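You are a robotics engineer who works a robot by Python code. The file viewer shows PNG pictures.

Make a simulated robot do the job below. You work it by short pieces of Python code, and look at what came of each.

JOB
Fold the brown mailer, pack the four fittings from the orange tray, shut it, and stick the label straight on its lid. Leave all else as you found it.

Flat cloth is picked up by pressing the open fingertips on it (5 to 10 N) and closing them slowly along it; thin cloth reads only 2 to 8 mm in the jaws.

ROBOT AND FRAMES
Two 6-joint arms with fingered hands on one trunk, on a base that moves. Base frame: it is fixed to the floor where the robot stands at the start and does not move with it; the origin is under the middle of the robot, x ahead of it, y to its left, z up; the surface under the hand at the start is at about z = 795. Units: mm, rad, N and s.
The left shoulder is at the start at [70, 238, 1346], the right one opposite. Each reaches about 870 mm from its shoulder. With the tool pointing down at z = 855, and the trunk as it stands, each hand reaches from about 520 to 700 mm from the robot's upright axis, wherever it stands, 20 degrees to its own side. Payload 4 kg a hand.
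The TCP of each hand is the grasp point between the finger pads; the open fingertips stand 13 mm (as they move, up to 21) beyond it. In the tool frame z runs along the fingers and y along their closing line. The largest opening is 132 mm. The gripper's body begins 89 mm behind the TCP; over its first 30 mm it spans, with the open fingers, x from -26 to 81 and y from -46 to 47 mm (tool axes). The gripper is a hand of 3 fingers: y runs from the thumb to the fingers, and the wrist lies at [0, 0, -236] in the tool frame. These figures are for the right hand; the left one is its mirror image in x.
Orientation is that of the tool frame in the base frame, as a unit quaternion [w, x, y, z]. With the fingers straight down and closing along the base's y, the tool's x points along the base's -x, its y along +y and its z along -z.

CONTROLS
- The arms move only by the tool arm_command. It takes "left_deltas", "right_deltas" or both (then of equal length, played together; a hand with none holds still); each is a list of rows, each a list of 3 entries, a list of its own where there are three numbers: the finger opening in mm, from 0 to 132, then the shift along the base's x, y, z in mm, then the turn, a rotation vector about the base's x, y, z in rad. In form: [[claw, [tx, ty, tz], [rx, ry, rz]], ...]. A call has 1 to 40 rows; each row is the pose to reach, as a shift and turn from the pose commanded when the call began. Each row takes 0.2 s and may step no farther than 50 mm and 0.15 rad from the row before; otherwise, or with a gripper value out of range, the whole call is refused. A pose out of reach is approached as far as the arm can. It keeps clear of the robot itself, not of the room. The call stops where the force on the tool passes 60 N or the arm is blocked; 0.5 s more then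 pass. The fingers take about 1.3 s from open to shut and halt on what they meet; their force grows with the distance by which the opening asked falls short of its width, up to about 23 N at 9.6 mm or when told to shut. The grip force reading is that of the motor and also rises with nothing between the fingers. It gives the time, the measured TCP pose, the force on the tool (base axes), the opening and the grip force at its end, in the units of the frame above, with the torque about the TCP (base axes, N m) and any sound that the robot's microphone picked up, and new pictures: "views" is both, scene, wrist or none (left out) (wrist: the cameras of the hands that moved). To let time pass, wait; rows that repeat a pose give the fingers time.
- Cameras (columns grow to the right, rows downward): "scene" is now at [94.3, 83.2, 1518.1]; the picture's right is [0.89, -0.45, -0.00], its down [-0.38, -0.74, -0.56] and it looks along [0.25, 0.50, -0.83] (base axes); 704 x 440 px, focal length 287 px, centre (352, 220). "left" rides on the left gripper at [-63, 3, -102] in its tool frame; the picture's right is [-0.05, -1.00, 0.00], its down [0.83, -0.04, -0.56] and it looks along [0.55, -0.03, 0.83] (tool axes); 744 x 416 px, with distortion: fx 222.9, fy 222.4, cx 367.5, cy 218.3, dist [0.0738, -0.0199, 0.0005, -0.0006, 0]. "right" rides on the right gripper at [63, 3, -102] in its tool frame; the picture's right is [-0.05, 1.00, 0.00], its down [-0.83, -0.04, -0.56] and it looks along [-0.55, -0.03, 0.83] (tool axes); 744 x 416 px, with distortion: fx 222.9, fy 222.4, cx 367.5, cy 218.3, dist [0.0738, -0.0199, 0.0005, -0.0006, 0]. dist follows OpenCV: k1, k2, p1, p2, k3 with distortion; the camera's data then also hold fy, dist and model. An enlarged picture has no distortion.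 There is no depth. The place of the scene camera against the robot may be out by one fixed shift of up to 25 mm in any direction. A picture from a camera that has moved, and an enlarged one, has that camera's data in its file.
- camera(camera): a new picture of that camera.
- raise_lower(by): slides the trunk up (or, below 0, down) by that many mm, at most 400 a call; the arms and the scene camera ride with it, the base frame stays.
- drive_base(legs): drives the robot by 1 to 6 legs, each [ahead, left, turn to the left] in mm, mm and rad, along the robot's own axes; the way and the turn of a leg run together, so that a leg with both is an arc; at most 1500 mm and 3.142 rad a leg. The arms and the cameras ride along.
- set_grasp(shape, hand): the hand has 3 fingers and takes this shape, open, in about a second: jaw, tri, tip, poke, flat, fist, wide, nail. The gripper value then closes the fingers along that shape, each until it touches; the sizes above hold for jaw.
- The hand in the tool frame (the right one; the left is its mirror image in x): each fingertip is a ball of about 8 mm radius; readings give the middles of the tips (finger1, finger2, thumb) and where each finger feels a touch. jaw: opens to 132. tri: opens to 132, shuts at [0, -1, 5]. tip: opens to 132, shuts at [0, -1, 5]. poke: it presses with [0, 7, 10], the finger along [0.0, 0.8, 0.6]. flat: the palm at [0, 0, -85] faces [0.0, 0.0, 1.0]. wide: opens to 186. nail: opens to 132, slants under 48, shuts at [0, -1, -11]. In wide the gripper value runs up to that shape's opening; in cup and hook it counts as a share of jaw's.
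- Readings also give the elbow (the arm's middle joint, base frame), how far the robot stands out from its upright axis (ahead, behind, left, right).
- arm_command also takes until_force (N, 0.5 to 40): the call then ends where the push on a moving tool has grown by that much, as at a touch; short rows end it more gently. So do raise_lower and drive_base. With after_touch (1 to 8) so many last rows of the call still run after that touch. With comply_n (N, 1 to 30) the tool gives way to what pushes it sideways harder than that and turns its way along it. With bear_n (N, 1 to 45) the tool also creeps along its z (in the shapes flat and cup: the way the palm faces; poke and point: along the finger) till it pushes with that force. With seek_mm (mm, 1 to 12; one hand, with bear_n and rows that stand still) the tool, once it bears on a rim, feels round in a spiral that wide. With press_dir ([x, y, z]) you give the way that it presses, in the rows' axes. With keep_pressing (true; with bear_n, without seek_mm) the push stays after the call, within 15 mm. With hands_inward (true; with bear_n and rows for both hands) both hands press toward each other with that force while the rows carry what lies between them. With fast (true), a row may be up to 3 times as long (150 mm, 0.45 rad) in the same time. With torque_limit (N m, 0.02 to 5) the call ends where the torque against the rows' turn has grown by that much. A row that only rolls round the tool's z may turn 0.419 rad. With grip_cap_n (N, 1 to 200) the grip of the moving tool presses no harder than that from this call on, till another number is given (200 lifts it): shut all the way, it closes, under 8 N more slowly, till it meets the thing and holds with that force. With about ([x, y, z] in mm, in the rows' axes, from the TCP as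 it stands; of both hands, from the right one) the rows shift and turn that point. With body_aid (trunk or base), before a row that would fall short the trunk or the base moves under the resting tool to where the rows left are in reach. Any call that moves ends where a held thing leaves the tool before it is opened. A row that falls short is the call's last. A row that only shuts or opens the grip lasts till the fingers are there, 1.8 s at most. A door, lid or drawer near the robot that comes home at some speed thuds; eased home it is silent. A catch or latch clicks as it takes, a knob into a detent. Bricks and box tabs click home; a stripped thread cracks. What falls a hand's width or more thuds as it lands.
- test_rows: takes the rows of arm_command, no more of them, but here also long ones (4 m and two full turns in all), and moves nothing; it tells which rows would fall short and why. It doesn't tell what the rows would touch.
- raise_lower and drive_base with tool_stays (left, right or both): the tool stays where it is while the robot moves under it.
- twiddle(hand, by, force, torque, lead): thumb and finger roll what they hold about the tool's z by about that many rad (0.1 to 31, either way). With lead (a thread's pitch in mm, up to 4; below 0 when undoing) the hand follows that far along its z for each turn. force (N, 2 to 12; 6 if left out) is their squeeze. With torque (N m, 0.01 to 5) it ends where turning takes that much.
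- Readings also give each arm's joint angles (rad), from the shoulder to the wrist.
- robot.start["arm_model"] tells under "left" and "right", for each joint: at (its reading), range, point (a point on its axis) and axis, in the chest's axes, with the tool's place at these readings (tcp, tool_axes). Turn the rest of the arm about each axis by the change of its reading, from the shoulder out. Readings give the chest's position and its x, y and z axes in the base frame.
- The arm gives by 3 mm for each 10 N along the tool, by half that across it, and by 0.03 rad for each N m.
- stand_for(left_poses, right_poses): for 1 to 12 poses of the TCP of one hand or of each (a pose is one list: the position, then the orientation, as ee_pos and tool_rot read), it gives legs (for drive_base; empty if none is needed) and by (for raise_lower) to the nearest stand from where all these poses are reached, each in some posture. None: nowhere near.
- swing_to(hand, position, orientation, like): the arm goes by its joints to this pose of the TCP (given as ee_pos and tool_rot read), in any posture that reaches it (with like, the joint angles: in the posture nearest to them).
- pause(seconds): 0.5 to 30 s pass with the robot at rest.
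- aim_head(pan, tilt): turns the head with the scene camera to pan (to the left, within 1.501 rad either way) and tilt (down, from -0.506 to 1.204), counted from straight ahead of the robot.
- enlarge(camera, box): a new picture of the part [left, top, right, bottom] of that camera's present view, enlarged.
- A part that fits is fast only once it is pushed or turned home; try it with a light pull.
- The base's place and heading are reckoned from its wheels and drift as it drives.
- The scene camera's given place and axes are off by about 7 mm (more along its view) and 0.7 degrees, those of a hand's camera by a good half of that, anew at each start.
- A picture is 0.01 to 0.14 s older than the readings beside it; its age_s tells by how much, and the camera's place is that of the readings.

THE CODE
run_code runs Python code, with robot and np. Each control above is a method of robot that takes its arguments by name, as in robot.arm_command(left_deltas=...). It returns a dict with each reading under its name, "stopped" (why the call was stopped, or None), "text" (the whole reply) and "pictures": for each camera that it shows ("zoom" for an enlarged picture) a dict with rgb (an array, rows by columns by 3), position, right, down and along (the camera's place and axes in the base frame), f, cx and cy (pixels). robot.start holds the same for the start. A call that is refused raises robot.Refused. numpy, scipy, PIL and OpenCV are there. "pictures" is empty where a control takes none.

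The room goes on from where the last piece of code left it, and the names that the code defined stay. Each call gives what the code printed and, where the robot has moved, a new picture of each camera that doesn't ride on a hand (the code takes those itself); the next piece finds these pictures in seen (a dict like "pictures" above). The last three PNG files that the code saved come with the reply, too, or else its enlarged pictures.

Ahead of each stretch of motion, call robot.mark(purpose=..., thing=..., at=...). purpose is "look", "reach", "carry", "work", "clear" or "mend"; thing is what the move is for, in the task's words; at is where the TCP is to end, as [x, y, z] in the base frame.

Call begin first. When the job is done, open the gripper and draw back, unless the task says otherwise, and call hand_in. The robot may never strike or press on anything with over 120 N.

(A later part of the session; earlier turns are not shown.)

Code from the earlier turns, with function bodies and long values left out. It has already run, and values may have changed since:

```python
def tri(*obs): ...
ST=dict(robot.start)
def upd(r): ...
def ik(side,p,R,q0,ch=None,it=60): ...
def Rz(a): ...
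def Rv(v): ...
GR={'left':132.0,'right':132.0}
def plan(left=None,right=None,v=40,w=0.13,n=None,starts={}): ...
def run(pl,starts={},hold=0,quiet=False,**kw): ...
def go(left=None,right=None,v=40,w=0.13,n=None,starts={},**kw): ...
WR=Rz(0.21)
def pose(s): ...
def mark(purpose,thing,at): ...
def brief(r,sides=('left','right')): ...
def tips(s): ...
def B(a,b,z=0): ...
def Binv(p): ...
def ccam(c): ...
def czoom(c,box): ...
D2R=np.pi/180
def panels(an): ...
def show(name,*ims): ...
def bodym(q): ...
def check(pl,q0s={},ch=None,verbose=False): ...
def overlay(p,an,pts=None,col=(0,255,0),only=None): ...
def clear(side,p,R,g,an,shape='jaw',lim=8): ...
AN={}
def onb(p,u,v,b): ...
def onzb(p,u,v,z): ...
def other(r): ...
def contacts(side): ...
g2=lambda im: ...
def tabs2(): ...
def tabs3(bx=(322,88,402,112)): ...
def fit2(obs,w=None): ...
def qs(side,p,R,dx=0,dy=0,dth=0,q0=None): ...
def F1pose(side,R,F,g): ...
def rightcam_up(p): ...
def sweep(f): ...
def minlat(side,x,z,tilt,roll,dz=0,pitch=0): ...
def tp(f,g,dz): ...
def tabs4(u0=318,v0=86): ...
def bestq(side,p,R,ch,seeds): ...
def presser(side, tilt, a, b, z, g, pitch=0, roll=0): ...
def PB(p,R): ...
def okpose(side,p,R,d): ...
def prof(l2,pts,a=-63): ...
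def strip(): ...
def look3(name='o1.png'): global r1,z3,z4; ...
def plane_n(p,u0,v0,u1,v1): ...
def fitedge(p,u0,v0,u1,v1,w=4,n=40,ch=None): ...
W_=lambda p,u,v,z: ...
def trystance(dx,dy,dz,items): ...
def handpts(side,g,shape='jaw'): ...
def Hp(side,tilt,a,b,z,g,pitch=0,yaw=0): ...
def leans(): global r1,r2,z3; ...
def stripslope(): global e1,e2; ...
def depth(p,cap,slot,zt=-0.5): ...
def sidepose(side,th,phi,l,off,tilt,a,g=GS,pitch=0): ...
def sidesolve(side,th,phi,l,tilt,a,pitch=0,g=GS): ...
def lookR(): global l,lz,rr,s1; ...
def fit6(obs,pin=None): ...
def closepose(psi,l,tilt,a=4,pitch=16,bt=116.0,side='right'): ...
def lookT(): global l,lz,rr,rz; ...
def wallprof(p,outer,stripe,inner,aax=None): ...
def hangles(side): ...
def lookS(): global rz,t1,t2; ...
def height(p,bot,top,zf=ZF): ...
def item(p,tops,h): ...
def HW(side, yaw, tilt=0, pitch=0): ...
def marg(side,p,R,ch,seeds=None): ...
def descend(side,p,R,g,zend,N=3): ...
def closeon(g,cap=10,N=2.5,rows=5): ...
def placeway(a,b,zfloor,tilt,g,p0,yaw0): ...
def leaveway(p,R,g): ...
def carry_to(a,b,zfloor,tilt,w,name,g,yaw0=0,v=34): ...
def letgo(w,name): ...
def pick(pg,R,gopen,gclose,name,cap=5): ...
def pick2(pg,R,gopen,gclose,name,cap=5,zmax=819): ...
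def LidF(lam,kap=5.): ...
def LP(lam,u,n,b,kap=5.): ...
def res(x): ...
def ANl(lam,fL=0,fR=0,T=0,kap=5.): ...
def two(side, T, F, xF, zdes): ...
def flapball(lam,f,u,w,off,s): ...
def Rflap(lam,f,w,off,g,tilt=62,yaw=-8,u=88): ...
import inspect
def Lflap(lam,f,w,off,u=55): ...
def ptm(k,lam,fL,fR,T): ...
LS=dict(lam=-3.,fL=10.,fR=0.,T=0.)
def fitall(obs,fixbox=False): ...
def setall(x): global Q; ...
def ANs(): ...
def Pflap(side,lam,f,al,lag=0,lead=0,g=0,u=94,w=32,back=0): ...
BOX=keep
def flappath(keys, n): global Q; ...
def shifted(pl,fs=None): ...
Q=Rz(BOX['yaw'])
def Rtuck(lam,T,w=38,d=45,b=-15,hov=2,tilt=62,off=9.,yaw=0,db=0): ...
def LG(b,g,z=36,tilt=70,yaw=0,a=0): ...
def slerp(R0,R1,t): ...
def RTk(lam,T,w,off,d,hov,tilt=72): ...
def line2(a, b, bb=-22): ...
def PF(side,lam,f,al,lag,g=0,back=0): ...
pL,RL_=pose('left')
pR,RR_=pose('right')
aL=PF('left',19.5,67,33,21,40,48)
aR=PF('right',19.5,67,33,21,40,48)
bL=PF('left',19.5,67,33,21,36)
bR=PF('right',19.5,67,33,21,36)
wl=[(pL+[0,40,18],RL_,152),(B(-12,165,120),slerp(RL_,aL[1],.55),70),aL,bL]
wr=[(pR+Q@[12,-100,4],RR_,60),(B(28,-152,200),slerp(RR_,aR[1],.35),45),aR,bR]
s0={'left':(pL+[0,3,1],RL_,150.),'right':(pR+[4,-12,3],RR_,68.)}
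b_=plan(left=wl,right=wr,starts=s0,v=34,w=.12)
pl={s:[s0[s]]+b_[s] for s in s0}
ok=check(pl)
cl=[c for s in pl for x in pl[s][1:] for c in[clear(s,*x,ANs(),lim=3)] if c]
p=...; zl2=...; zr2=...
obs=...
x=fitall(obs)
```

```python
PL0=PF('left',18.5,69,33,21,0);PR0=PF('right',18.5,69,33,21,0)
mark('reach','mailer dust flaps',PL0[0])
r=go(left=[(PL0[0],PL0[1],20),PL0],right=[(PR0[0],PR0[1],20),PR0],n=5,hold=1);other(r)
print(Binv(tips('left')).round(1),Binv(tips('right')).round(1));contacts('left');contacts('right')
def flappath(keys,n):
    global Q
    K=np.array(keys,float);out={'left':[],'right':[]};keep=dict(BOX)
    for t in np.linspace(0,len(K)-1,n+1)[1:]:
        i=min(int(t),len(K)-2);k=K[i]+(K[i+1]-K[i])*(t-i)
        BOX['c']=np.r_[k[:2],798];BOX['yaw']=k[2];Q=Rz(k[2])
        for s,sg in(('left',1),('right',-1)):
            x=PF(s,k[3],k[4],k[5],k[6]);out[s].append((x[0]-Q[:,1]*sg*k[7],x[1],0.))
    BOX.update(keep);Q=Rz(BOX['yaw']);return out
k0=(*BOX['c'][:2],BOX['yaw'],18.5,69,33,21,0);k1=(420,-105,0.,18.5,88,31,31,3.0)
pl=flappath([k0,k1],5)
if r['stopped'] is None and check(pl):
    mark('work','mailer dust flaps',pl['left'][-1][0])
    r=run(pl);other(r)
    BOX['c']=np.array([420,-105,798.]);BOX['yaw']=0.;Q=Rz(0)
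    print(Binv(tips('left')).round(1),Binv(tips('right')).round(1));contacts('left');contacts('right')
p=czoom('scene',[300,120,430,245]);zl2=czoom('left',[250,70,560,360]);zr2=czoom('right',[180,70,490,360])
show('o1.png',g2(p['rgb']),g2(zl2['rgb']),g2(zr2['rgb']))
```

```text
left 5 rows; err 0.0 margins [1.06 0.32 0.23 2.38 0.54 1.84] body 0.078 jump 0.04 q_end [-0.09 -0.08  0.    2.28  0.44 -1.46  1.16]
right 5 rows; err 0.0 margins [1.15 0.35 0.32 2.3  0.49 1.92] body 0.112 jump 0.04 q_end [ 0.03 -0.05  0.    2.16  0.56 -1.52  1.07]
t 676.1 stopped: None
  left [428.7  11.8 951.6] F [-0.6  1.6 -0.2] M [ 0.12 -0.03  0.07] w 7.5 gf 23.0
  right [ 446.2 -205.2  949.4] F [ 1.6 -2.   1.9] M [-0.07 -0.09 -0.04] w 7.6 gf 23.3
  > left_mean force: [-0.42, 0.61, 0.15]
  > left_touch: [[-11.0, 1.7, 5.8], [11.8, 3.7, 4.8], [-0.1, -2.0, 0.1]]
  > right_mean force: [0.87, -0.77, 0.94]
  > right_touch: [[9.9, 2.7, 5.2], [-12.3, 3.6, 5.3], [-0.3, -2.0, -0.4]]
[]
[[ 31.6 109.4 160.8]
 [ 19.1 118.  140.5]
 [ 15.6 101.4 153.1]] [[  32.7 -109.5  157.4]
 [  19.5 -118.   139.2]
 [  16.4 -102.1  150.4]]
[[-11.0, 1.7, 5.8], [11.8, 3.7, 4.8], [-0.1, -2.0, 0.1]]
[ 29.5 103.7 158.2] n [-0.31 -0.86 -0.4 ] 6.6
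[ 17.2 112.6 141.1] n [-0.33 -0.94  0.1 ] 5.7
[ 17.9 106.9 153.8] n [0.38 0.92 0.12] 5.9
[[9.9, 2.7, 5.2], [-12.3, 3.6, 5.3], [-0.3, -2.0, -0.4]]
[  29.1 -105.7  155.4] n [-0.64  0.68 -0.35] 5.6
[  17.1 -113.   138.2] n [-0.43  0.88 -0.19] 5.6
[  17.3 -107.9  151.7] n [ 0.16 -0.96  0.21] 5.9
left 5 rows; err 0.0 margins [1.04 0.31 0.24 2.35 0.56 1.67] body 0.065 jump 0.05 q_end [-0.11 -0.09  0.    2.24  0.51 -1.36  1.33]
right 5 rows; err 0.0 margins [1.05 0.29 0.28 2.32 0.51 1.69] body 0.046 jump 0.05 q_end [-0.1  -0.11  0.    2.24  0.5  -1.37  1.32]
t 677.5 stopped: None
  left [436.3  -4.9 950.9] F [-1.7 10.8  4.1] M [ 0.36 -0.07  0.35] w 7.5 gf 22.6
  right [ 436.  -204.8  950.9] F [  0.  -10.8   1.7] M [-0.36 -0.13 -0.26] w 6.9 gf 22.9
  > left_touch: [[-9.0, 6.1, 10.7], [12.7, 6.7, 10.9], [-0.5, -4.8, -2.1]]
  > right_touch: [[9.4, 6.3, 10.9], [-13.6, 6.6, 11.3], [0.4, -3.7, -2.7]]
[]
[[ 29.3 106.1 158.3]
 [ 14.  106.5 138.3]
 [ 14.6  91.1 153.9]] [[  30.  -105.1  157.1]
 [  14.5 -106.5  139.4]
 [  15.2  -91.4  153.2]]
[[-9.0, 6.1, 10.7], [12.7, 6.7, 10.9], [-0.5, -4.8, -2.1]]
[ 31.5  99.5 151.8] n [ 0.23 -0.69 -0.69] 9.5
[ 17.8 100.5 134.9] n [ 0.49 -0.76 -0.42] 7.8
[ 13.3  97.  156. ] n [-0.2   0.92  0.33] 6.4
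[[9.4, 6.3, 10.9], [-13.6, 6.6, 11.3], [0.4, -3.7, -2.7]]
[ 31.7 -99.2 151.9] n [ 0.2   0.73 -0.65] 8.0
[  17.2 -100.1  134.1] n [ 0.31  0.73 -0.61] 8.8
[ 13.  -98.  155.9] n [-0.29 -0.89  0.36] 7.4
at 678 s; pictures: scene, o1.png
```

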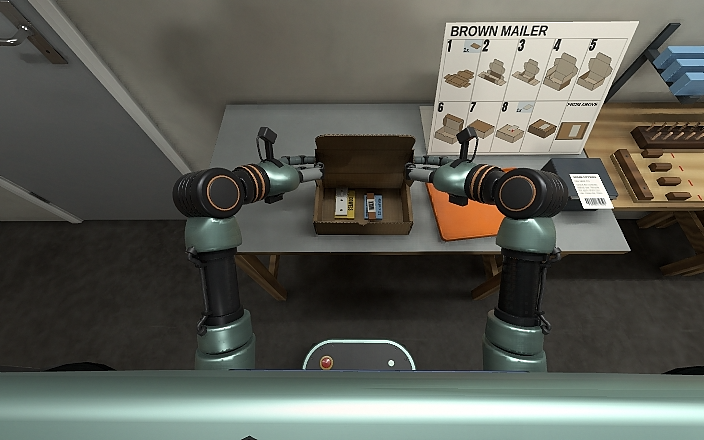

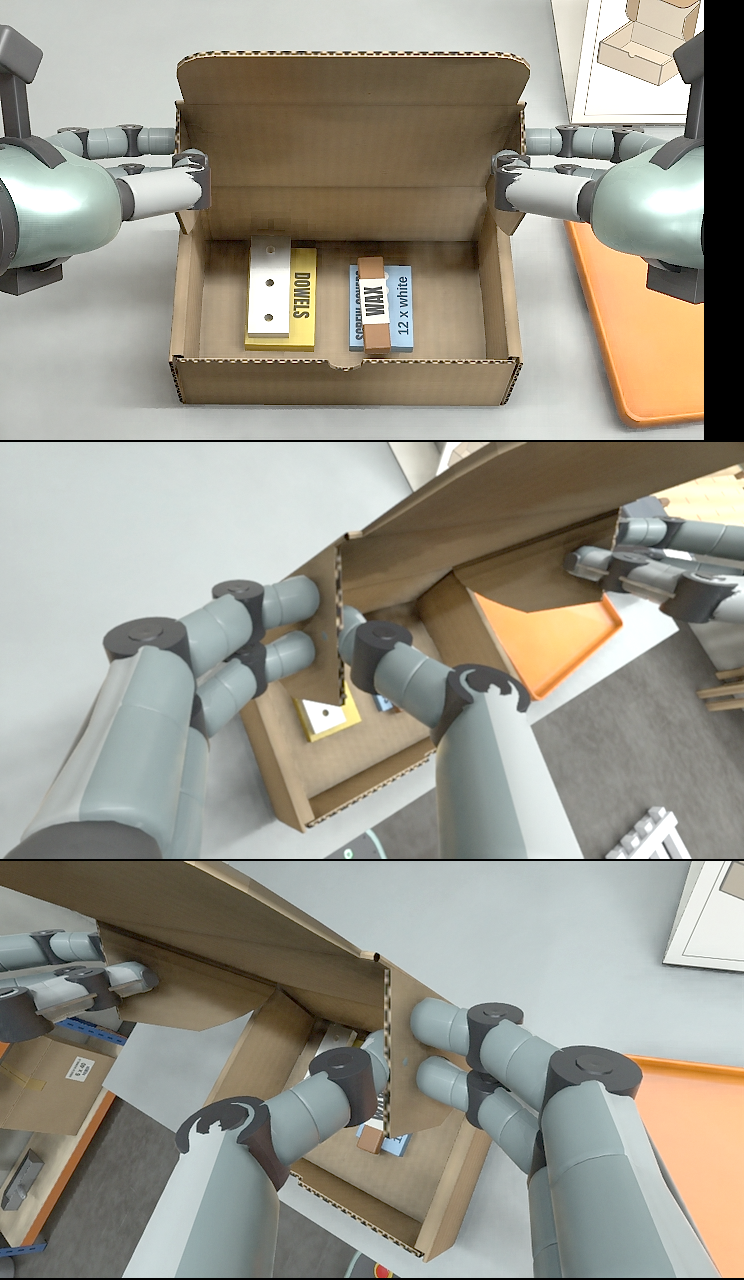

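```python
Hh=B(71,0,61);st={s:(*pose(s),0) for s in('left','right')};pl={}
for s,sg in(('left',1),('right',-1)):
    pl[s]=[(Hh+Rv([0,-t*46*D2R,0])@(st[s][0]-Hh)+np.array([0,-sg*1.2*min(1,t*4),0]),Rv([0,-t*41*D2R,0])@st[s][1],0.) for t in np.linspace(0,1,11)[1:]]
print([clear(s,*pl[s][-1],ANl(63,90,90),lim=6) for s in pl])
if check(pl):
    mark('work','mailer lid',pl['left'][-1][0])
    r=run(pl,until_force=14);other(r)
    print(Binv(tips('left')).round(1),Binv(tips('right')).round(1));contacts('left');contacts('right')
    p=czoom('scene',[300,140,430,255]);zl2=czoom('left',[250,70,560,360]);zr2=czoom('right',[180,70,490,360])
    show('o1.png',overlay(p,ANl(63,90,90),only=['lid','T','F']),g2(zl2['rgb']),g2(zr2['rgb']))
```

```text
[{'lid': (4.0, 'f2tip'), 'dL': (-2.9, 'thtip'), 'oL': (0.3, 'f1tip'), 'sL': (-0.1, 'f1tip'), 'iL': (0.1, 'f1tip')}, {'lid': (4.0, 'f1tip'), 'dR': (-2.6, 'thtip'), 'oR': (0.2, 'f2tip'), 'sR': (-0.1, 'f2tip'), 'iR': (0.1, 'f2tip')}]
left 10 rows; err 0.0 margins [0.63 0.29 0.24 1.1  0.75 1.74] body 0.053 jump 0.26 q_end [-0.51 -0.06  0.    1.91  1.76 -0.58 -0.33]
right 10 rows; err 0.0 margins [0.64 0.27 0.24 1.12 0.74 1.77] body 0.028 jump 0.26 q_end [-0.51 -0.07  0.    1.92  1.74 -0.59 -0.32]
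t 681.5 stopped: None
  left [385.8  -6.9 885. ] F [-0.9 14.2  3.8] M [-0.14 -0.3   0.46] w 7.7 gf 22.7
  right [ 384.4 -202.3  884.6] F [  0.5 -14.4   5. ] M [ 0.13 -0.32 -0.58] w 7.4 gf 23.2
  > left_touch: [[-12.9, 8.1, 11.0], [11.4, 6.8, 11.7], [-0.2, -3.1, -1.7]]
  > right_touch: [[12.4, 8.8, 12.1], [-11.2, 9.2, 11.3], [0.0, -3.4, -2.9]]
[]
[[-26.2 105.1  99. ]
 [-24.8 104.9  76.1]
 [-36.7  90.5  87.4]] [[ -26.  -103.9   98.4]
 [ -26.1 -104.4   75.1]
 [ -37.7  -90.2   87. ]]
[[-12.9, 8.1, 11.0], [11.4, 6.8, 11.7], [-0.2, -3.1, -1.7]]
[-20.7  99.1 100.1] n [ 0.67 -0.73  0.14] 8.2
[-20.5  98.3  75.8] n [ 0.55 -0.84 -0.04] 7.9
[-37.2  96.3  87.1] n [-0.09  1.   -0.04] 5.8
[[12.4, 8.8, 12.1], [-11.2, 9.2, 11.3], [0.0, -3.4, -2.9]]
[-20.9 -98.3  99.3] n [0.67 0.74 0.11] 7.7
[-21.  -99.6  75.7] n [0.72 0.69 0.08] 7.0
[-39.9 -95.8  86.5] n [-0.35 -0.93 -0.08] 6.0
at 682 s; pictures: scene, o1.png
```

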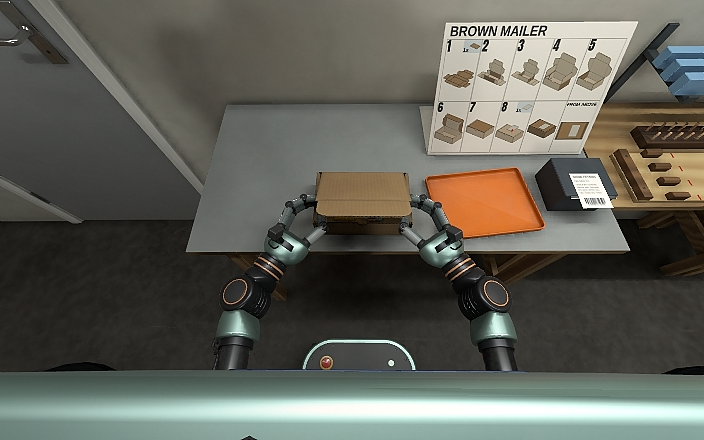

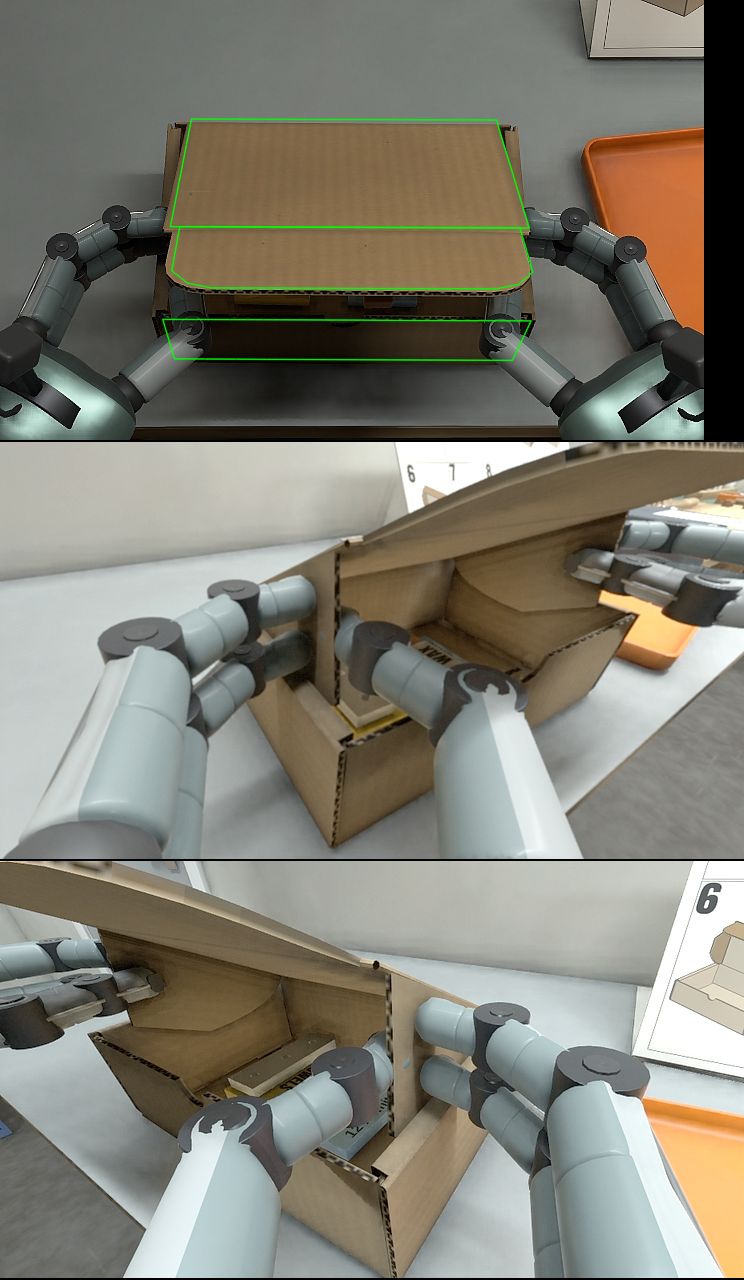

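```python
def lidM(r):
    M=0
    for s in('left','right'):
        F=WR.T@np.array(r.get(s+'_mean force',r[s+'_contact_force']));m=WR.T@np.array(r[s+'_moment']);d=pose(s)[0]-Hh
        M+=m[1]+(d[2]*F[0]-d[0]*F[2])/1000
    return round(M,3)
for k in range(2):
    r=upd(robot.pause(seconds=1.5));brief(r);print(lidM(r))
```

```text
t 683.0 stopped: None
  left [385.8  -6.9 885. ] F [-1.1 15.5  3.3] M [-0.1  -0.32  0.49] w 7.7 gf 23.0
  right [ 384.4 -202.3  884.6] F [ -0.2 -15.1   4. ] M [ 0.12 -0.32 -0.56] w 7.4 gf 23.5
  > left_mean force: [-4.23, 14.64, 3.29]
  > left_touch: [[-13.6, 8.0, 11.8], [11.0, 6.3, 10.5], [0.0, -4.3, -2.0]]
  > right_mean force: [3.48, -14.84, 4.97]
  > right_touch: [[11.8, 8.7, 12.1], [-10.9, 9.7, 10.9], [0.7, -3.2, -2.4]]
0.218
t 684.5 stopped: None
  left [385.8  -6.9 884.9] F [-0.7 13.9  3.3] M [-0.1  -0.33  0.49] w 7.7 gf 22.9
  right [ 384.4 -202.3  884.6] F [ -0.2 -15.1   5.1] M [ 0.12 -0.34 -0.58] w 7.4 gf 23.4
  > left_mean force: [-4.02, 14.36, 3.19]
  > left_touch: [[-12.7, 7.6, 11.1], [10.8, 7.5, 11.8], [-0.1, -4.1, -2.4]]
  > right_mean force: [3.17, -14.89, 4.99]
  > right_touch: [[12.5, 9.5, 11.9], [-11.2, 8.8, 10.9], [-0.5, -2.6, -3.0]]
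0.174
at 685 s; pictures: scene
```

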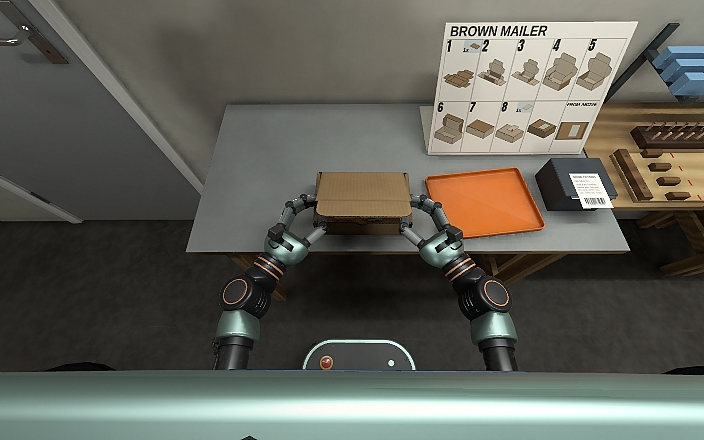

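```python
BOX['c']=np.array([418.5,-104.3,798.]);BOX['yaw']=-0.005;Q=Rz(BOX['yaw'])
pL,RL_=pose('left');pR,RR_=pose('right')
x=RTk(34,0,66,9,18,9,76);eno=-(Q@LidF(34)[2]);preR=(x[0]+Q@[0,-120,0]+eno*14,x[1],x[2])
preL=LG(130,170,z=32)
wl=[(pL+[-4,3,1],RL_,30),(pL+[-44,12,5],RL_,30),(B(-66,160,75),slerp(RL_,preL[1],.5),90),preL]
wr=[(pR+[-4,-3,1],RR_,30),(pR+[-44,-12,5],RR_,30),(B(-70,-165,135),slerp(RR_,preR[1],.45),45),preR]
a_=plan(left=wl[1:2],right=wr[1:2],n=3,starts={'left':wl[0],'right':wr[0]})
b_=plan(left=wl[2:],right=wr[2:],starts={'left':wl[1],'right':wr[1]})
pl={'left':[(pL+[0,2,0],RL_,20),wl[0]]+a_['left']+b_['left'],'right':[(pR+[0,-2,0],RR_,20),wr[0]]+a_['right']+b_['right']}
ok=check(pl);cl=[]
for s in pl: cl+=[c for x in pl[s][2:] for c in(clear(s,*x,ANl(62,90,90),lim=1),clear(s,*x,ANl(45,88,88),lim=1),clear(s,*x,ANl(28,82,82),lim=1)) if c]
print(cl)
if ok and not cl:
    mark('reach','mailer tuck flap',preR[0])
    r=run(pl);other(r)
    p=czoom('scene',[300,130,430,250]);zl_=ccam('left');zr=ccam('right')
    show('o1.png',g2(p['rgb']),g2(zl_['rgb']),g2(zr['rgb']))
```

```text
left 16 rows; err 0.0 margins [0.5  0.34 0.52 0.95 0.38 2.57] body 0.095 jump 0.15 q_end [ 0.24  0.26  0.    1.22  1.47 -1.62 -0.12]
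right 16 rows; err 0.0 margins [0.51 0.33 0.41 0.98 0.21 2.  ] body 0.088 jump 0.28 q_end [ 0.4   0.36  0.    1.45  1.73 -1.8   1.  ]
[]
t 688.8 stopped: None
  left [422.5  21.8 825.3] F [ 0.5 -0.3  0.4] M [-0.   -0.02 -0.01] w 171.3 gf 0.0
  right [ 436.2 -249.7 1000.2] F [-0.5 -0.1  0.8] M [-0.01  0.04  0.01] w 66.7 gf 0.0
[]
at 689 s; pictures: scene, o1.png
```

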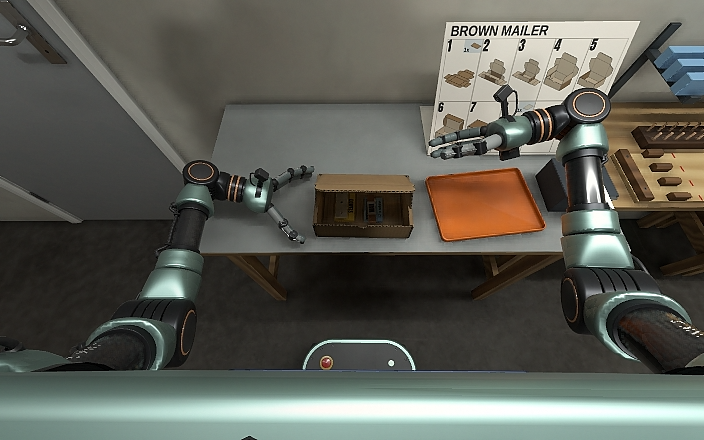

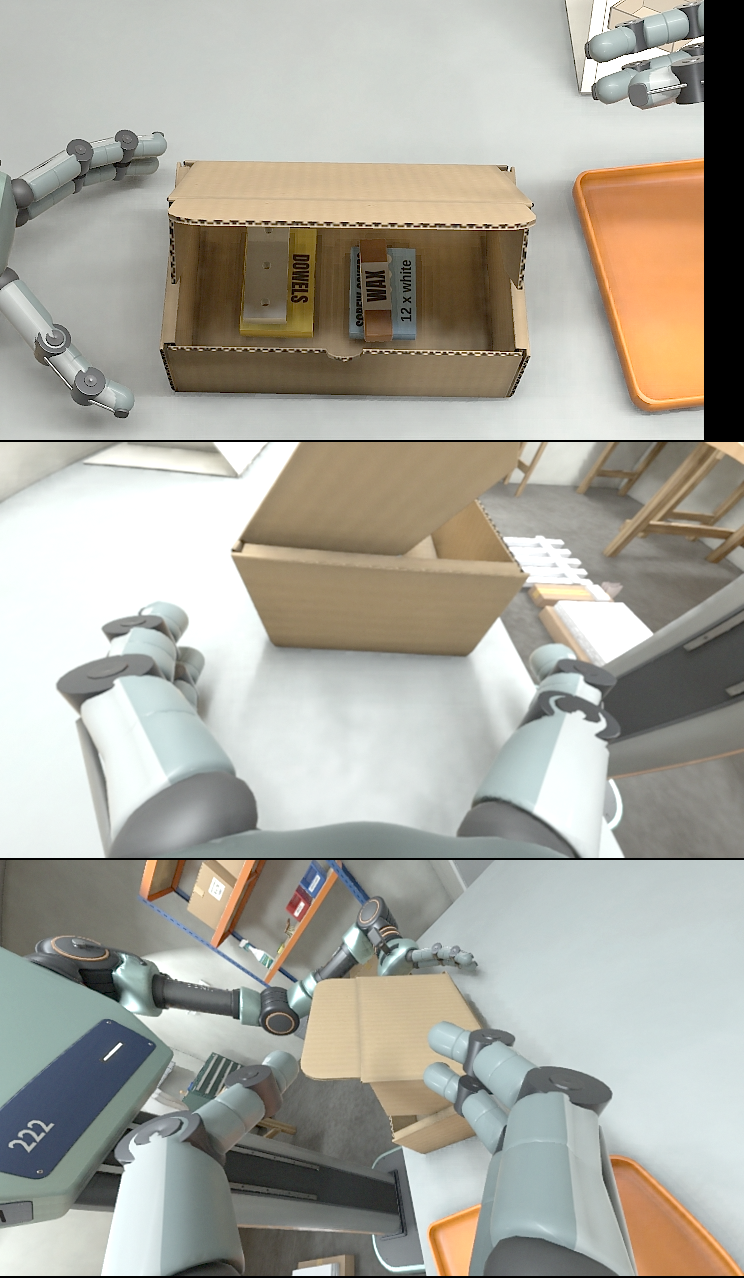

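```python
LS.update(lam=46.,fL=88.,fR=88.,T=0.)
obs=[(p,176,392,('B',-67.5,107.5,-1.5)),(p,508,397,('B',-67.5,-107.5,-1.5)),(zl_,273,204,('B',67,108.2,-1.5)),(zl_,466,214,('B',-67,108.2,-1.5)),(p,168,199,('L',130.5,97.5)),(p,531,203,('L',130.5,-97.5)),(zr,372,223,('L',130.5,-96.5)),(zr,354,117,('L',130.5,96.5))]
x=fitall(obs);setall(x)
z2=czoom('right',[285,95,495,300]);z3=czoom('left',[215,40,545,225])
show('o1.png',overlay(p,ANs(),only=['lid','T','F','K']),overlay(z2,ANs(),only=['lid','T','oR']),overlay(z3,ANs(),only=['lid','dL','oL']))
show('o2.png',z2['rgb'],z3['rgb'])
```

```text
c [ 413.9 -105.5] yaw -0.008 lam,fL,fR,T [45.4 88.  88.   0. ] [0.7 1.5 2.8 2.6 1.1 1.7 4.8 9.8]
at 689 s; pictures: o1.png, o2.png
```

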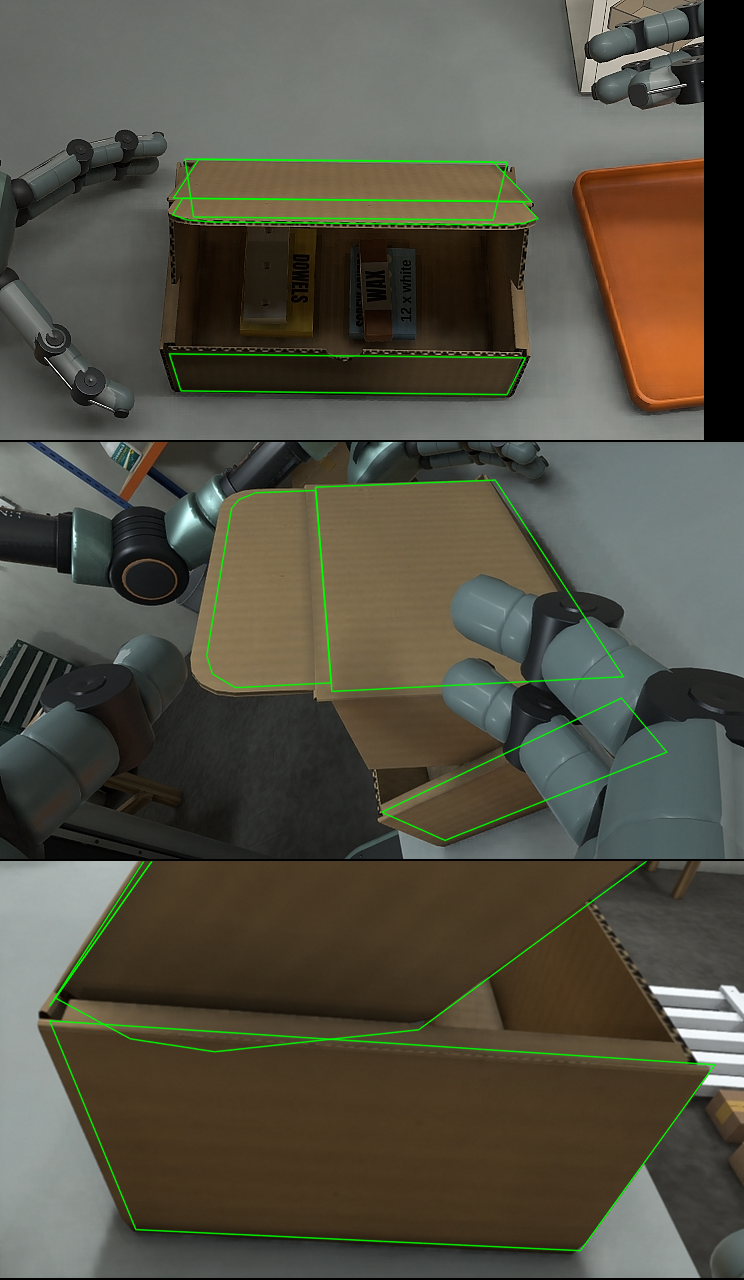

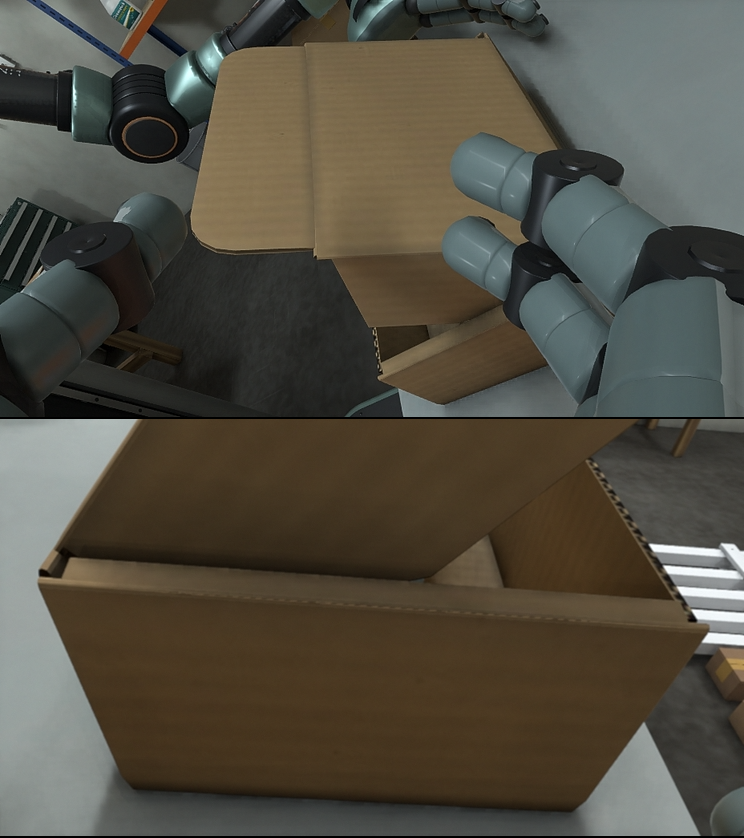

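```python
zs=czoom('scene',[335,165,395,205]);show('o1.png',zs['rgb'])
e1,_=fitedge(z2,221,72,193,205,w=4);print(e1)
e2,_=fitedge(p,200,219.5,500,223.5,w=2.0);print(e2)
print('edge',line2((z2,*e1),(p,*e2)))
c1,_=fitedge(z2,307,55,314,240,w=4);print(c1)
print('crease',line2((z2,*c1),(p,175,200.5,525,204.5)))
print('corner',[(Binv(A[0]).round(1),A[1]) for A in(tri((p,531,203),(z2,315,258)),tri((p,168,199),(z2,304,44)))])
print('hinge',onb(z3,62,130,99),onzb(p,200,161.5,61.5),onzb(p,500,165.5,61.5))
print('front top',onzb(p,200,350,61),onzb(p,500,353,61),onb(z3,690,200,103))
```

```text
(np.float64(218.21548697839674), np.float64(71.41378673229406), np.float64(191.9736417563635), np.float64(204.78392458028705))
(np.float64(200.00331350912523), np.float64(219.2514868156075), np.float64(499.99360422479043), np.float64(223.97968314071787))
edge [-63.67 -22.   197.31]
(np.float64(306.5024698135098), np.float64(55.01882546651585), np.float64(315.339267434091), np.float64(239.94932501600738))
crease [-24.6  -22.   155.48]
corner [(array([-25.2, -96.5, 154.8]), [2.4, 2.4]), (array([-24.8,  97.5, 156.8]), [0.4, 0.4])]
hinge [66.51 99.   65.65] [69.12 94.75 61.5 ] [  68.26 -100.19   61.5 ]
front top [-66.81  86.89  61.  ] [-66.59 -90.74  61.  ] [-64.61 103.    61.97]
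at 689 s; pictures: o1.png
```

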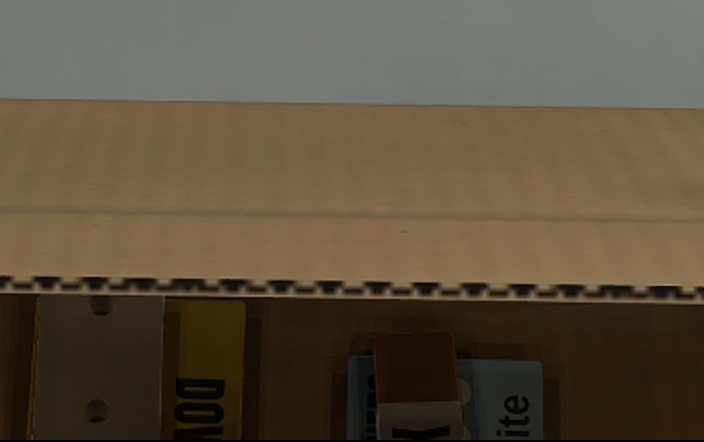

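```python
src=inspect.getsource(panels) if 'panels_src' not in globals() else panels_src;panels_src=src
for a,b in(('127.5','128.3'),('256','259.3'),('298','301.3'),('309','312.3'),('313','316.3'),('(130,s','(131,s'),('(134,s','(135,s'),('(146,s','(147,s'),('(184,s','(186,s'),('(231,s','(233,s'),('(249,s','(251,s')): src=src.replace(a,b)
exec(src);AN.update(F=90)
LU=131.
def LidF(lam,kap=None):
    l_=lam*D2R;return np.array([67.5,0,61.7]),np.array([-np.sin(l_),0,np.cos(l_)]),np.array([-np.cos(l_),0,-np.sin(l_)])
def ANl(lam,fL=0,fR=0,T=0,kap=1.): return dict(AN,K=90-kap,lid=lam+kap,dL=fL,dR=fR,T=T)
def Rtuck(lam,T,w=38,d=45,b=-15,hov=2,tilt=62,off=9.,yaw=0,db=0):
    t=T*D2R;th=LP(lam,LU+w*np.cos(t)+off*np.sin(t),w*np.sin(t)-off*np.cos(t),b);F=LP(lam,LU-d,-(9.2+hov),b+db)
    v=F-th;rho=np.arctan2(v[2],v[0]);up=np.array([-np.sin(rho),0,np.cos(rho)])
    return two('right',th,F,-12,np.array([0,np.sin(tilt*D2R),0])-up*np.cos(tilt*D2R))
def ptm(k,lam,fL,fR,T):
    if k[0]=='B': return np.array(k[1:],float)
    if k[0]=='L': return LP(lam,k[1],0,k[2])
    if k[0]=='dL': return flapball(lam,fL,k[1],k[2],0,1)
    if k[0]=='dR': return flapball(lam,fR,k[1],k[2],0,-1)
    if k[0]=='T': return LP(lam,LU+k[1]*np.cos(T*D2R),k[1]*np.sin(T*D2R),k[2])
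LS.update(lam=45.,T=-1.5)
P0=RTk(45,0,70,11,18,9,74);eno=-(Q@LidF(45)[2])
wr=[(P0[0]+Q@[0,-80,0]+eno*8,P0[1],P0[2]),P0];wl=[LG(99,162,z=32,a=0)]
pl=plan(left=wl,right=wr,v=30,w=.11);ok=check(pl)
cl=[c for s in pl for x in pl[s] for c in[clear(s,*x,ANs(),lim=4)] if c];print(cl)
if ok and not cl:
    mark('reach','mailer tuck flap',P0[0])
    r=run(pl)
    r=upd(robot.arm_command(left_deltas=[[g,[0,0,0],[0,0,0]] for g in(148,138,130,126,126)]));GR['left']=126.;brief(r)
    print(Binv(tips('left')).round(1));contacts('left');print(Binv(tips('right')).round(1))
    p=czoom('scene',[300,130,430,250]);zr=czoom('right',[230,60,560,300])
    show('o1.png',overlay(p,ANs(),only=['lid','T','F']),overlay(zr,ANs(),only=['lid','T'],pts=tips('right')))
```

```text
left 5 rows; err 0.0 margins [1.36 0.6  1.18 1.43 0.37 2.89] body 0.356 jump 0.02 q_end [ 0.21  0.2   0.    1.29  1.41 -1.6  -0.08]
right 5 rows; err 0.0 margins [1.37 0.45 0.75 1.16 0.24 2.04] body 0.212 jump 0.14 q_end [ 0.22  0.05  0.    1.76  1.4  -1.76  0.96]
[]
t 690.9 stopped: None
  left [411.7  -7.  829.1] F [ 0.1 -0.9  0.6] M [-0.01 -0.01 -0.01] w 162.2 gf 0.1
  right [ 384.7 -134.1  987. ] F [0.3 0.  0.3] M [-0.04  0.02  0.02] w 69.8 gf 0.1
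t 693.2 stopped: None
  left [411.9  -6.9 829.2] F [-0.4 -0.   0.6] M [-0.05 -0.03  0.01] w 125.5 gf 1.9
  right [ 382.2 -132.6  987.2] F [-0.  -0.1  0.3] M [0.01 0.02 0.  ] w 69.8 gf 0.1
  > left_mean force: [0.12, 0.32, 0.56]
  > left_touch: [[-11.9, 63.9, -5.3], [10.9, 64.1, 2.7], [-0.5, -71.7, -6.3]]
  > right_mean force: [0.03, 0.07, -0.03]
[[ 68.1  90.7  41.2]
 [ 67.7  98.1  18.4]
 [-83.1  98.1  31.2]]
[[-11.9, 63.9, -5.3], [10.9, 64.1, 2.7], [-0.5, -71.7, -6.3]]
[61.1 99.7 44.5] n [-0.59  0.76  0.28] 11.9
[61.4 99.8 20.3] n [-0.92  0.25  0.29] 6.8
[-74.5 104.1  33.4] n [0.8  0.56 0.2 ] 10.8
[[ 10.1 -21.5 174.6]
 [ -2.8 -28.8 155.3]
 [-69.8 -20.3 213.2]]
at 693 s; pictures: scene, o1.png
```

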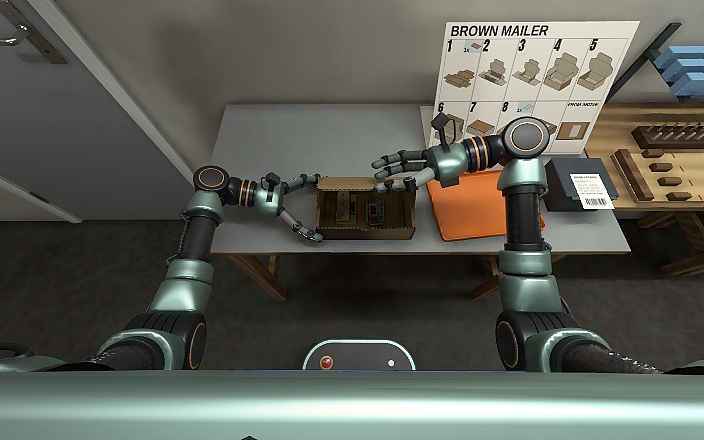

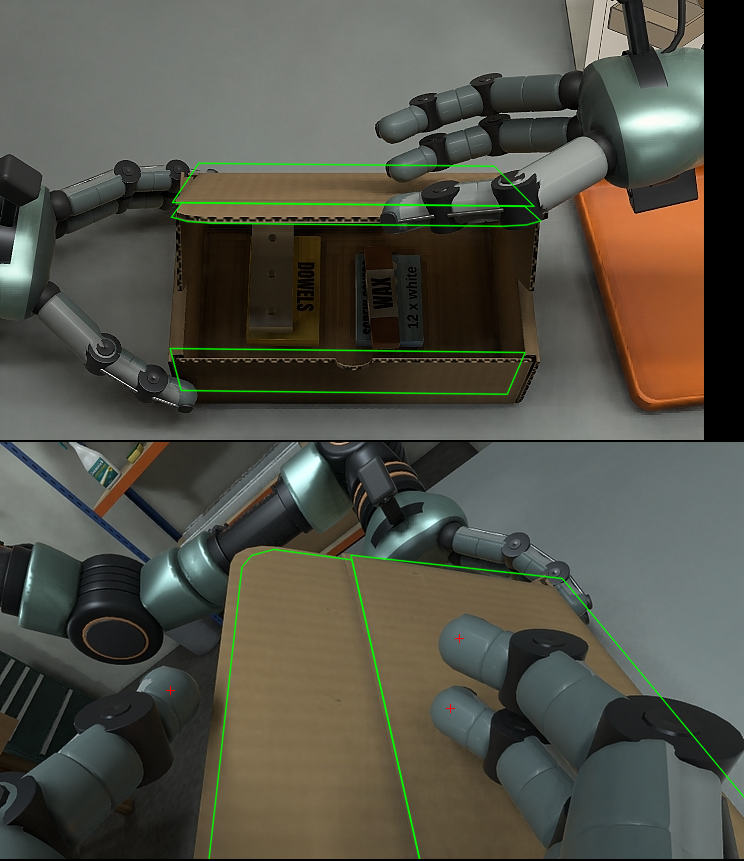

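```python
print(ST['left_fingertips'])
mark('work','mailer (hold it)',pose('left')[0])
r=upd(robot.arm_command(left_deltas=[[119,[0,0,0],[0,0,0]]]*2));GR['left']=119.;brief(r);contacts('left');print(ST['left_fingertips'])
p=czoom('scene',[300,130,430,250]);zr=czoom('right',[230,60,560,300]);zl_=ccam('left')
show('o1.png',g2(p['rgb']),zr['rgb'],zl_['rgb'])
```

```text
[[-11.8, 70.9, 4.3], [12.2, 70.4, 5.0], [-0.5, -80.4, 0.1]]
t 694.3 stopped: None
  left [411.7  -6.7 829.2] F [ 0.8 -0.7  0.2] M [ 0.04  0.03 -0.08] w 123.6 gf 12.1
  right [ 382.2 -132.5  987.3] F [-0.9  0.2 -0.8] M [ 0.01 -0.    0.06] w 69.8 gf 0.1
  > left_mean force: [-0.21, 0.15, 0.46]
  > left_touch: [[-11.3, 64.4, 0.5], [11.8, 65.3, 2.0], [-0.5, -71.0, -3.7]]
  > right_mean force: [0.16, 0.09, -0.52]
[[-11.3, 64.4, 0.5], [11.8, 65.3, 2.0], [-0.5, -71.0, -3.7]]
[61.4 94.4 41.7] n [-0.86  0.51  0.06] 6.8
[ 62.3 100.8  19.4] n [-0.94  0.3   0.14] 5.5
[-74.  102.2  32.9] n [0.83 0.51 0.25] 9.8
[[-12.1, 70.2, 3.9], [12.0, 70.5, 3.8], [0.1, -79.1, 1.8]]
at 694 s; pictures: scene, o1.png
```

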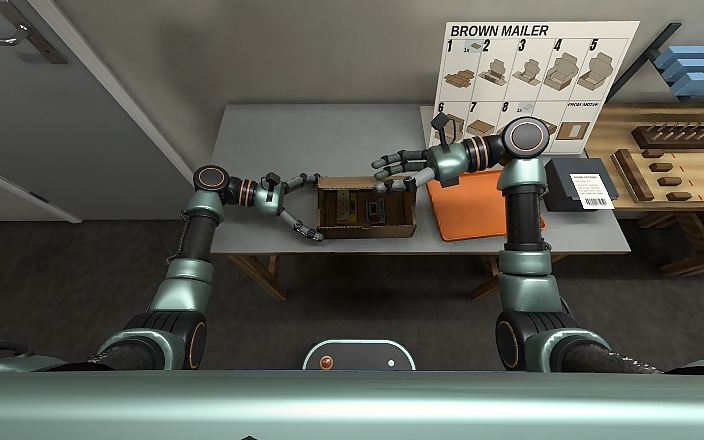

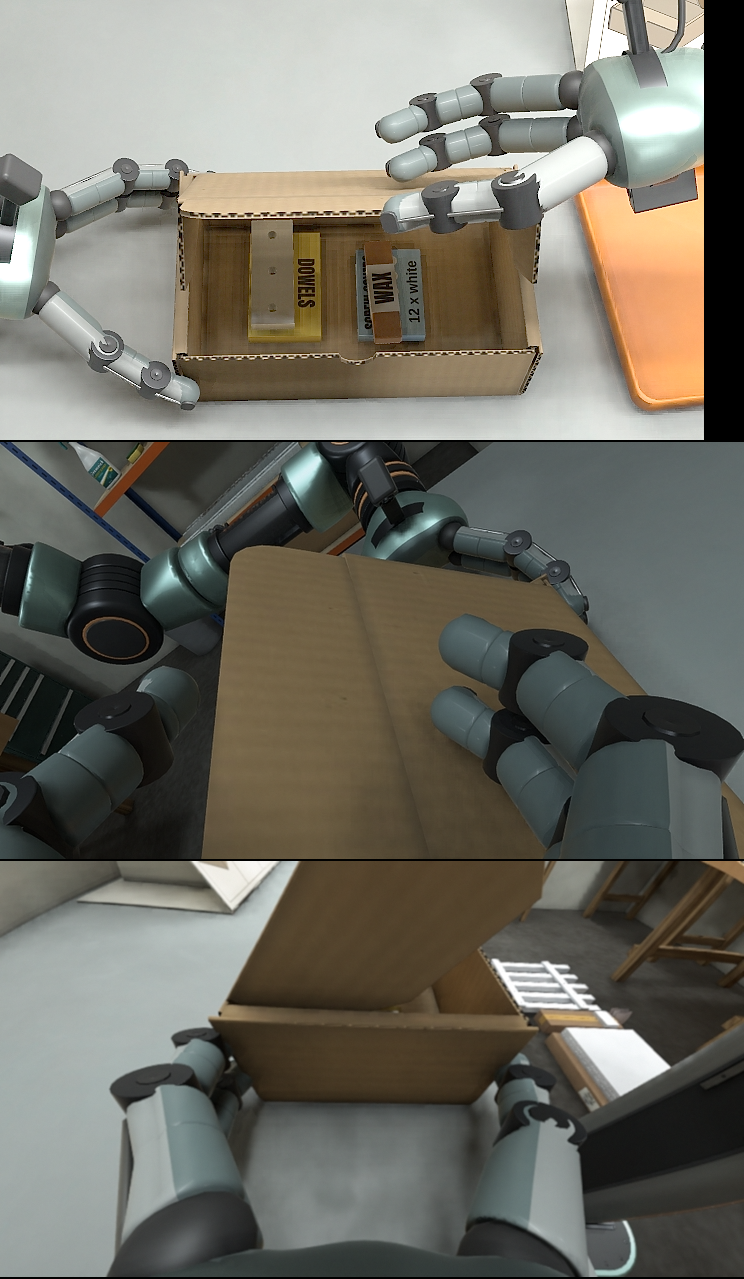

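```python
obs=[(p,519,395,('B',-67.5,-107.5,-1.5)),(zl_,260,1100-861,('B',67,108.2,-1.5)),(zl_,470,1103-861,('B',-67,108.2,-1.5)),(p,180,355,('B',-66.7,105,61.5)),(p,538,350,('B',-66.7,-105,61.5)),(p,190,171,('B',68,96,62.5)),(p,177,203,('L',131,97.5)),(zr,345,555-442,('L',131,96.5)),(p,182,288,('dL',105,54)),(p,533,283,('dR',105,54))]
x=fitall(obs);setall(x);LS.update(fL=88,fR=88)
e1,_=fitedge(zr,226,150,203,410,w=5);e2,_=fitedge(p,200,212,375,211,w=2.)
E=line2((zr,*e1),(p,*e2));H=LidF(0)[0];print(e1,e2,E,'r',np.linalg.norm((E-H)[[0,2]]),'ang',np.degrees(np.arctan2(H[0]-E[0],E[2]-H[2])))
print(Binv(tips('right')).round(1))
show('o1.png',overlay(p,ANs(),only=['lid','T','F']),overlay(zr,ANs(),only=['lid','T'],pts=tips('right')))
```

```text
c [ 412.1 -109.1] yaw 0.03 lam,fL,fR,T [42.9 86.1 87.4 -1.5] [1.5 3.5 3.4 1.4 1.9 6.4 0.7 0.8 0.7 0.8]
(np.float64(226.92073179293965), np.float64(150.08144935091389), np.float64(201.5115124799479), np.float64(409.8683261039954)) (np.float64(200.00610948495282), np.float64(213.06915986674076), np.float64(374.992685294875), np.float64(209.7199266031304)) [-59.19 -22.   203.03] r 189.80129997670426 ang 41.874133665816885
[[ 11.1 -18.1 174.7]
 [ -2.  -24.9 155.4]
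 [-68.6 -14.  213.3]]
at 694 s; pictures: o1.png
```

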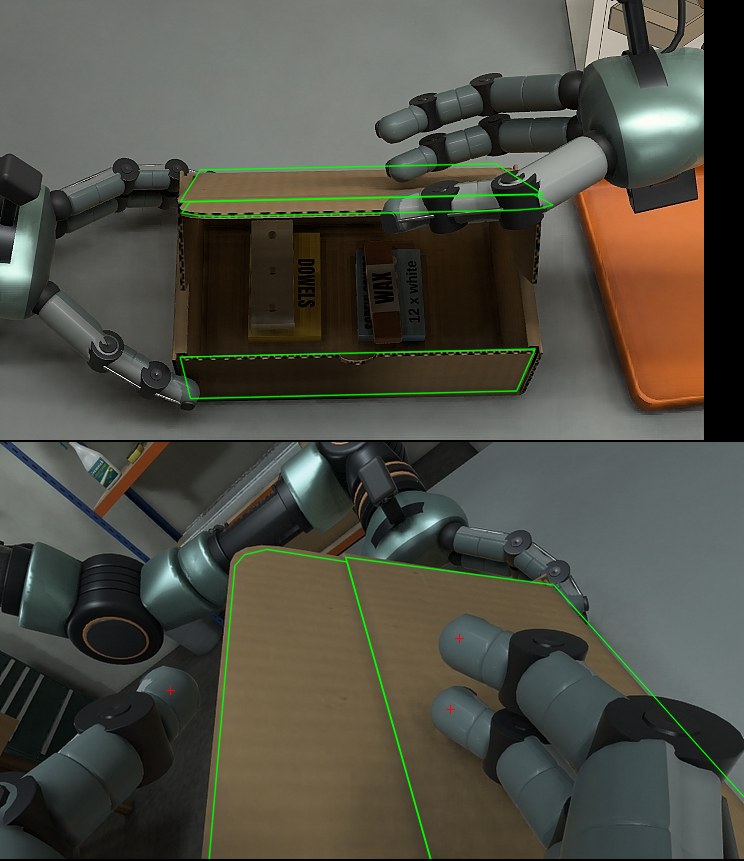

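```python
def RTk(lam,T,w,off,d,hov,tilt=72): return Rtuck(lam,T,w,d,-16,hov,tilt,off,db=-8)
K1=[(42.3,0,68,6.5,18,6,74),(42.3,0,64.5,6,18,6,74),(45,6,63.5,5.8,20,5,74),(48,20,62.3,6,24,4,73),(51,40,61.5,7,28,4,72)]
P=[RTk(*k) for k in K1]
pl=plan(right=P,v=7,w=.05)
if check(pl):
    mark('work','mailer tuck flap',P[-1][0])
    r=run(pl,until_force=14);other(r);contacts('right');contacts('left');print(Binv(tips('right')).round(1))
    p=czoom('scene',[300,130,430,250]);zr=czoom('right',[200,40,560,330]);zl_=ccam('left');an=ANl(51,88,88,40)
    show('o1.png',overlay(p,an,only=['lid','T','F']),overlay(zr,an,only=['lid','T']),overlay(zl_,an,only=['lid','T','dL']))
```

```text
right 13 rows; err 0.0 margins [1.2  0.44 0.64 1.45 0.2  2.04] body 0.202 jump 0.07 q_end [ 0.05  0.05  0.    1.88  1.31 -1.66  0.36]
t 697.4 stopped: None
  left [411.6  -6.8 829.2] F [0.1 0.6 0.6] M [0.   0.06 0.02] w 124.1 gf 11.6
  right [ 363.8 -135.   949.6] F [-0.1 -0.9  2.3] M [ 0.03 -0.07 -0.02] w 74.6 gf 0.1
  > left_touch: [[-11.4, 64.0, 0.0], [11.9, 64.6, 1.8], [-1.1, -71.3, -2.0]]
  > right_touch: [-, [-15.9, 41.6, 7.1], -]
[]
[None, [-15.9, 41.6, 7.1], None]
[ -7.9 -24.9 133.5] n [-0.86  0.02 -0.51] 6.8
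[[-11.4, 64.0, 0.0], [11.9, 64.6, 1.8], [-1.1, -71.3, -2.0]]
[66.4 96.3 42. ] n [-0.82  0.56  0.09] 7.4
[ 67.3 102.4  19.5] n [-0.94  0.33  0.12] 6.2
[-68.6 106.3  32.8] n [0.9  0.33 0.28] 8.8
[[ -4.3 -18.2 160.2]
 [ -2.  -25.1 137. ]
 [-95.3 -18.9 151.6]]
at 697 s; pictures: scene, o1.png
```

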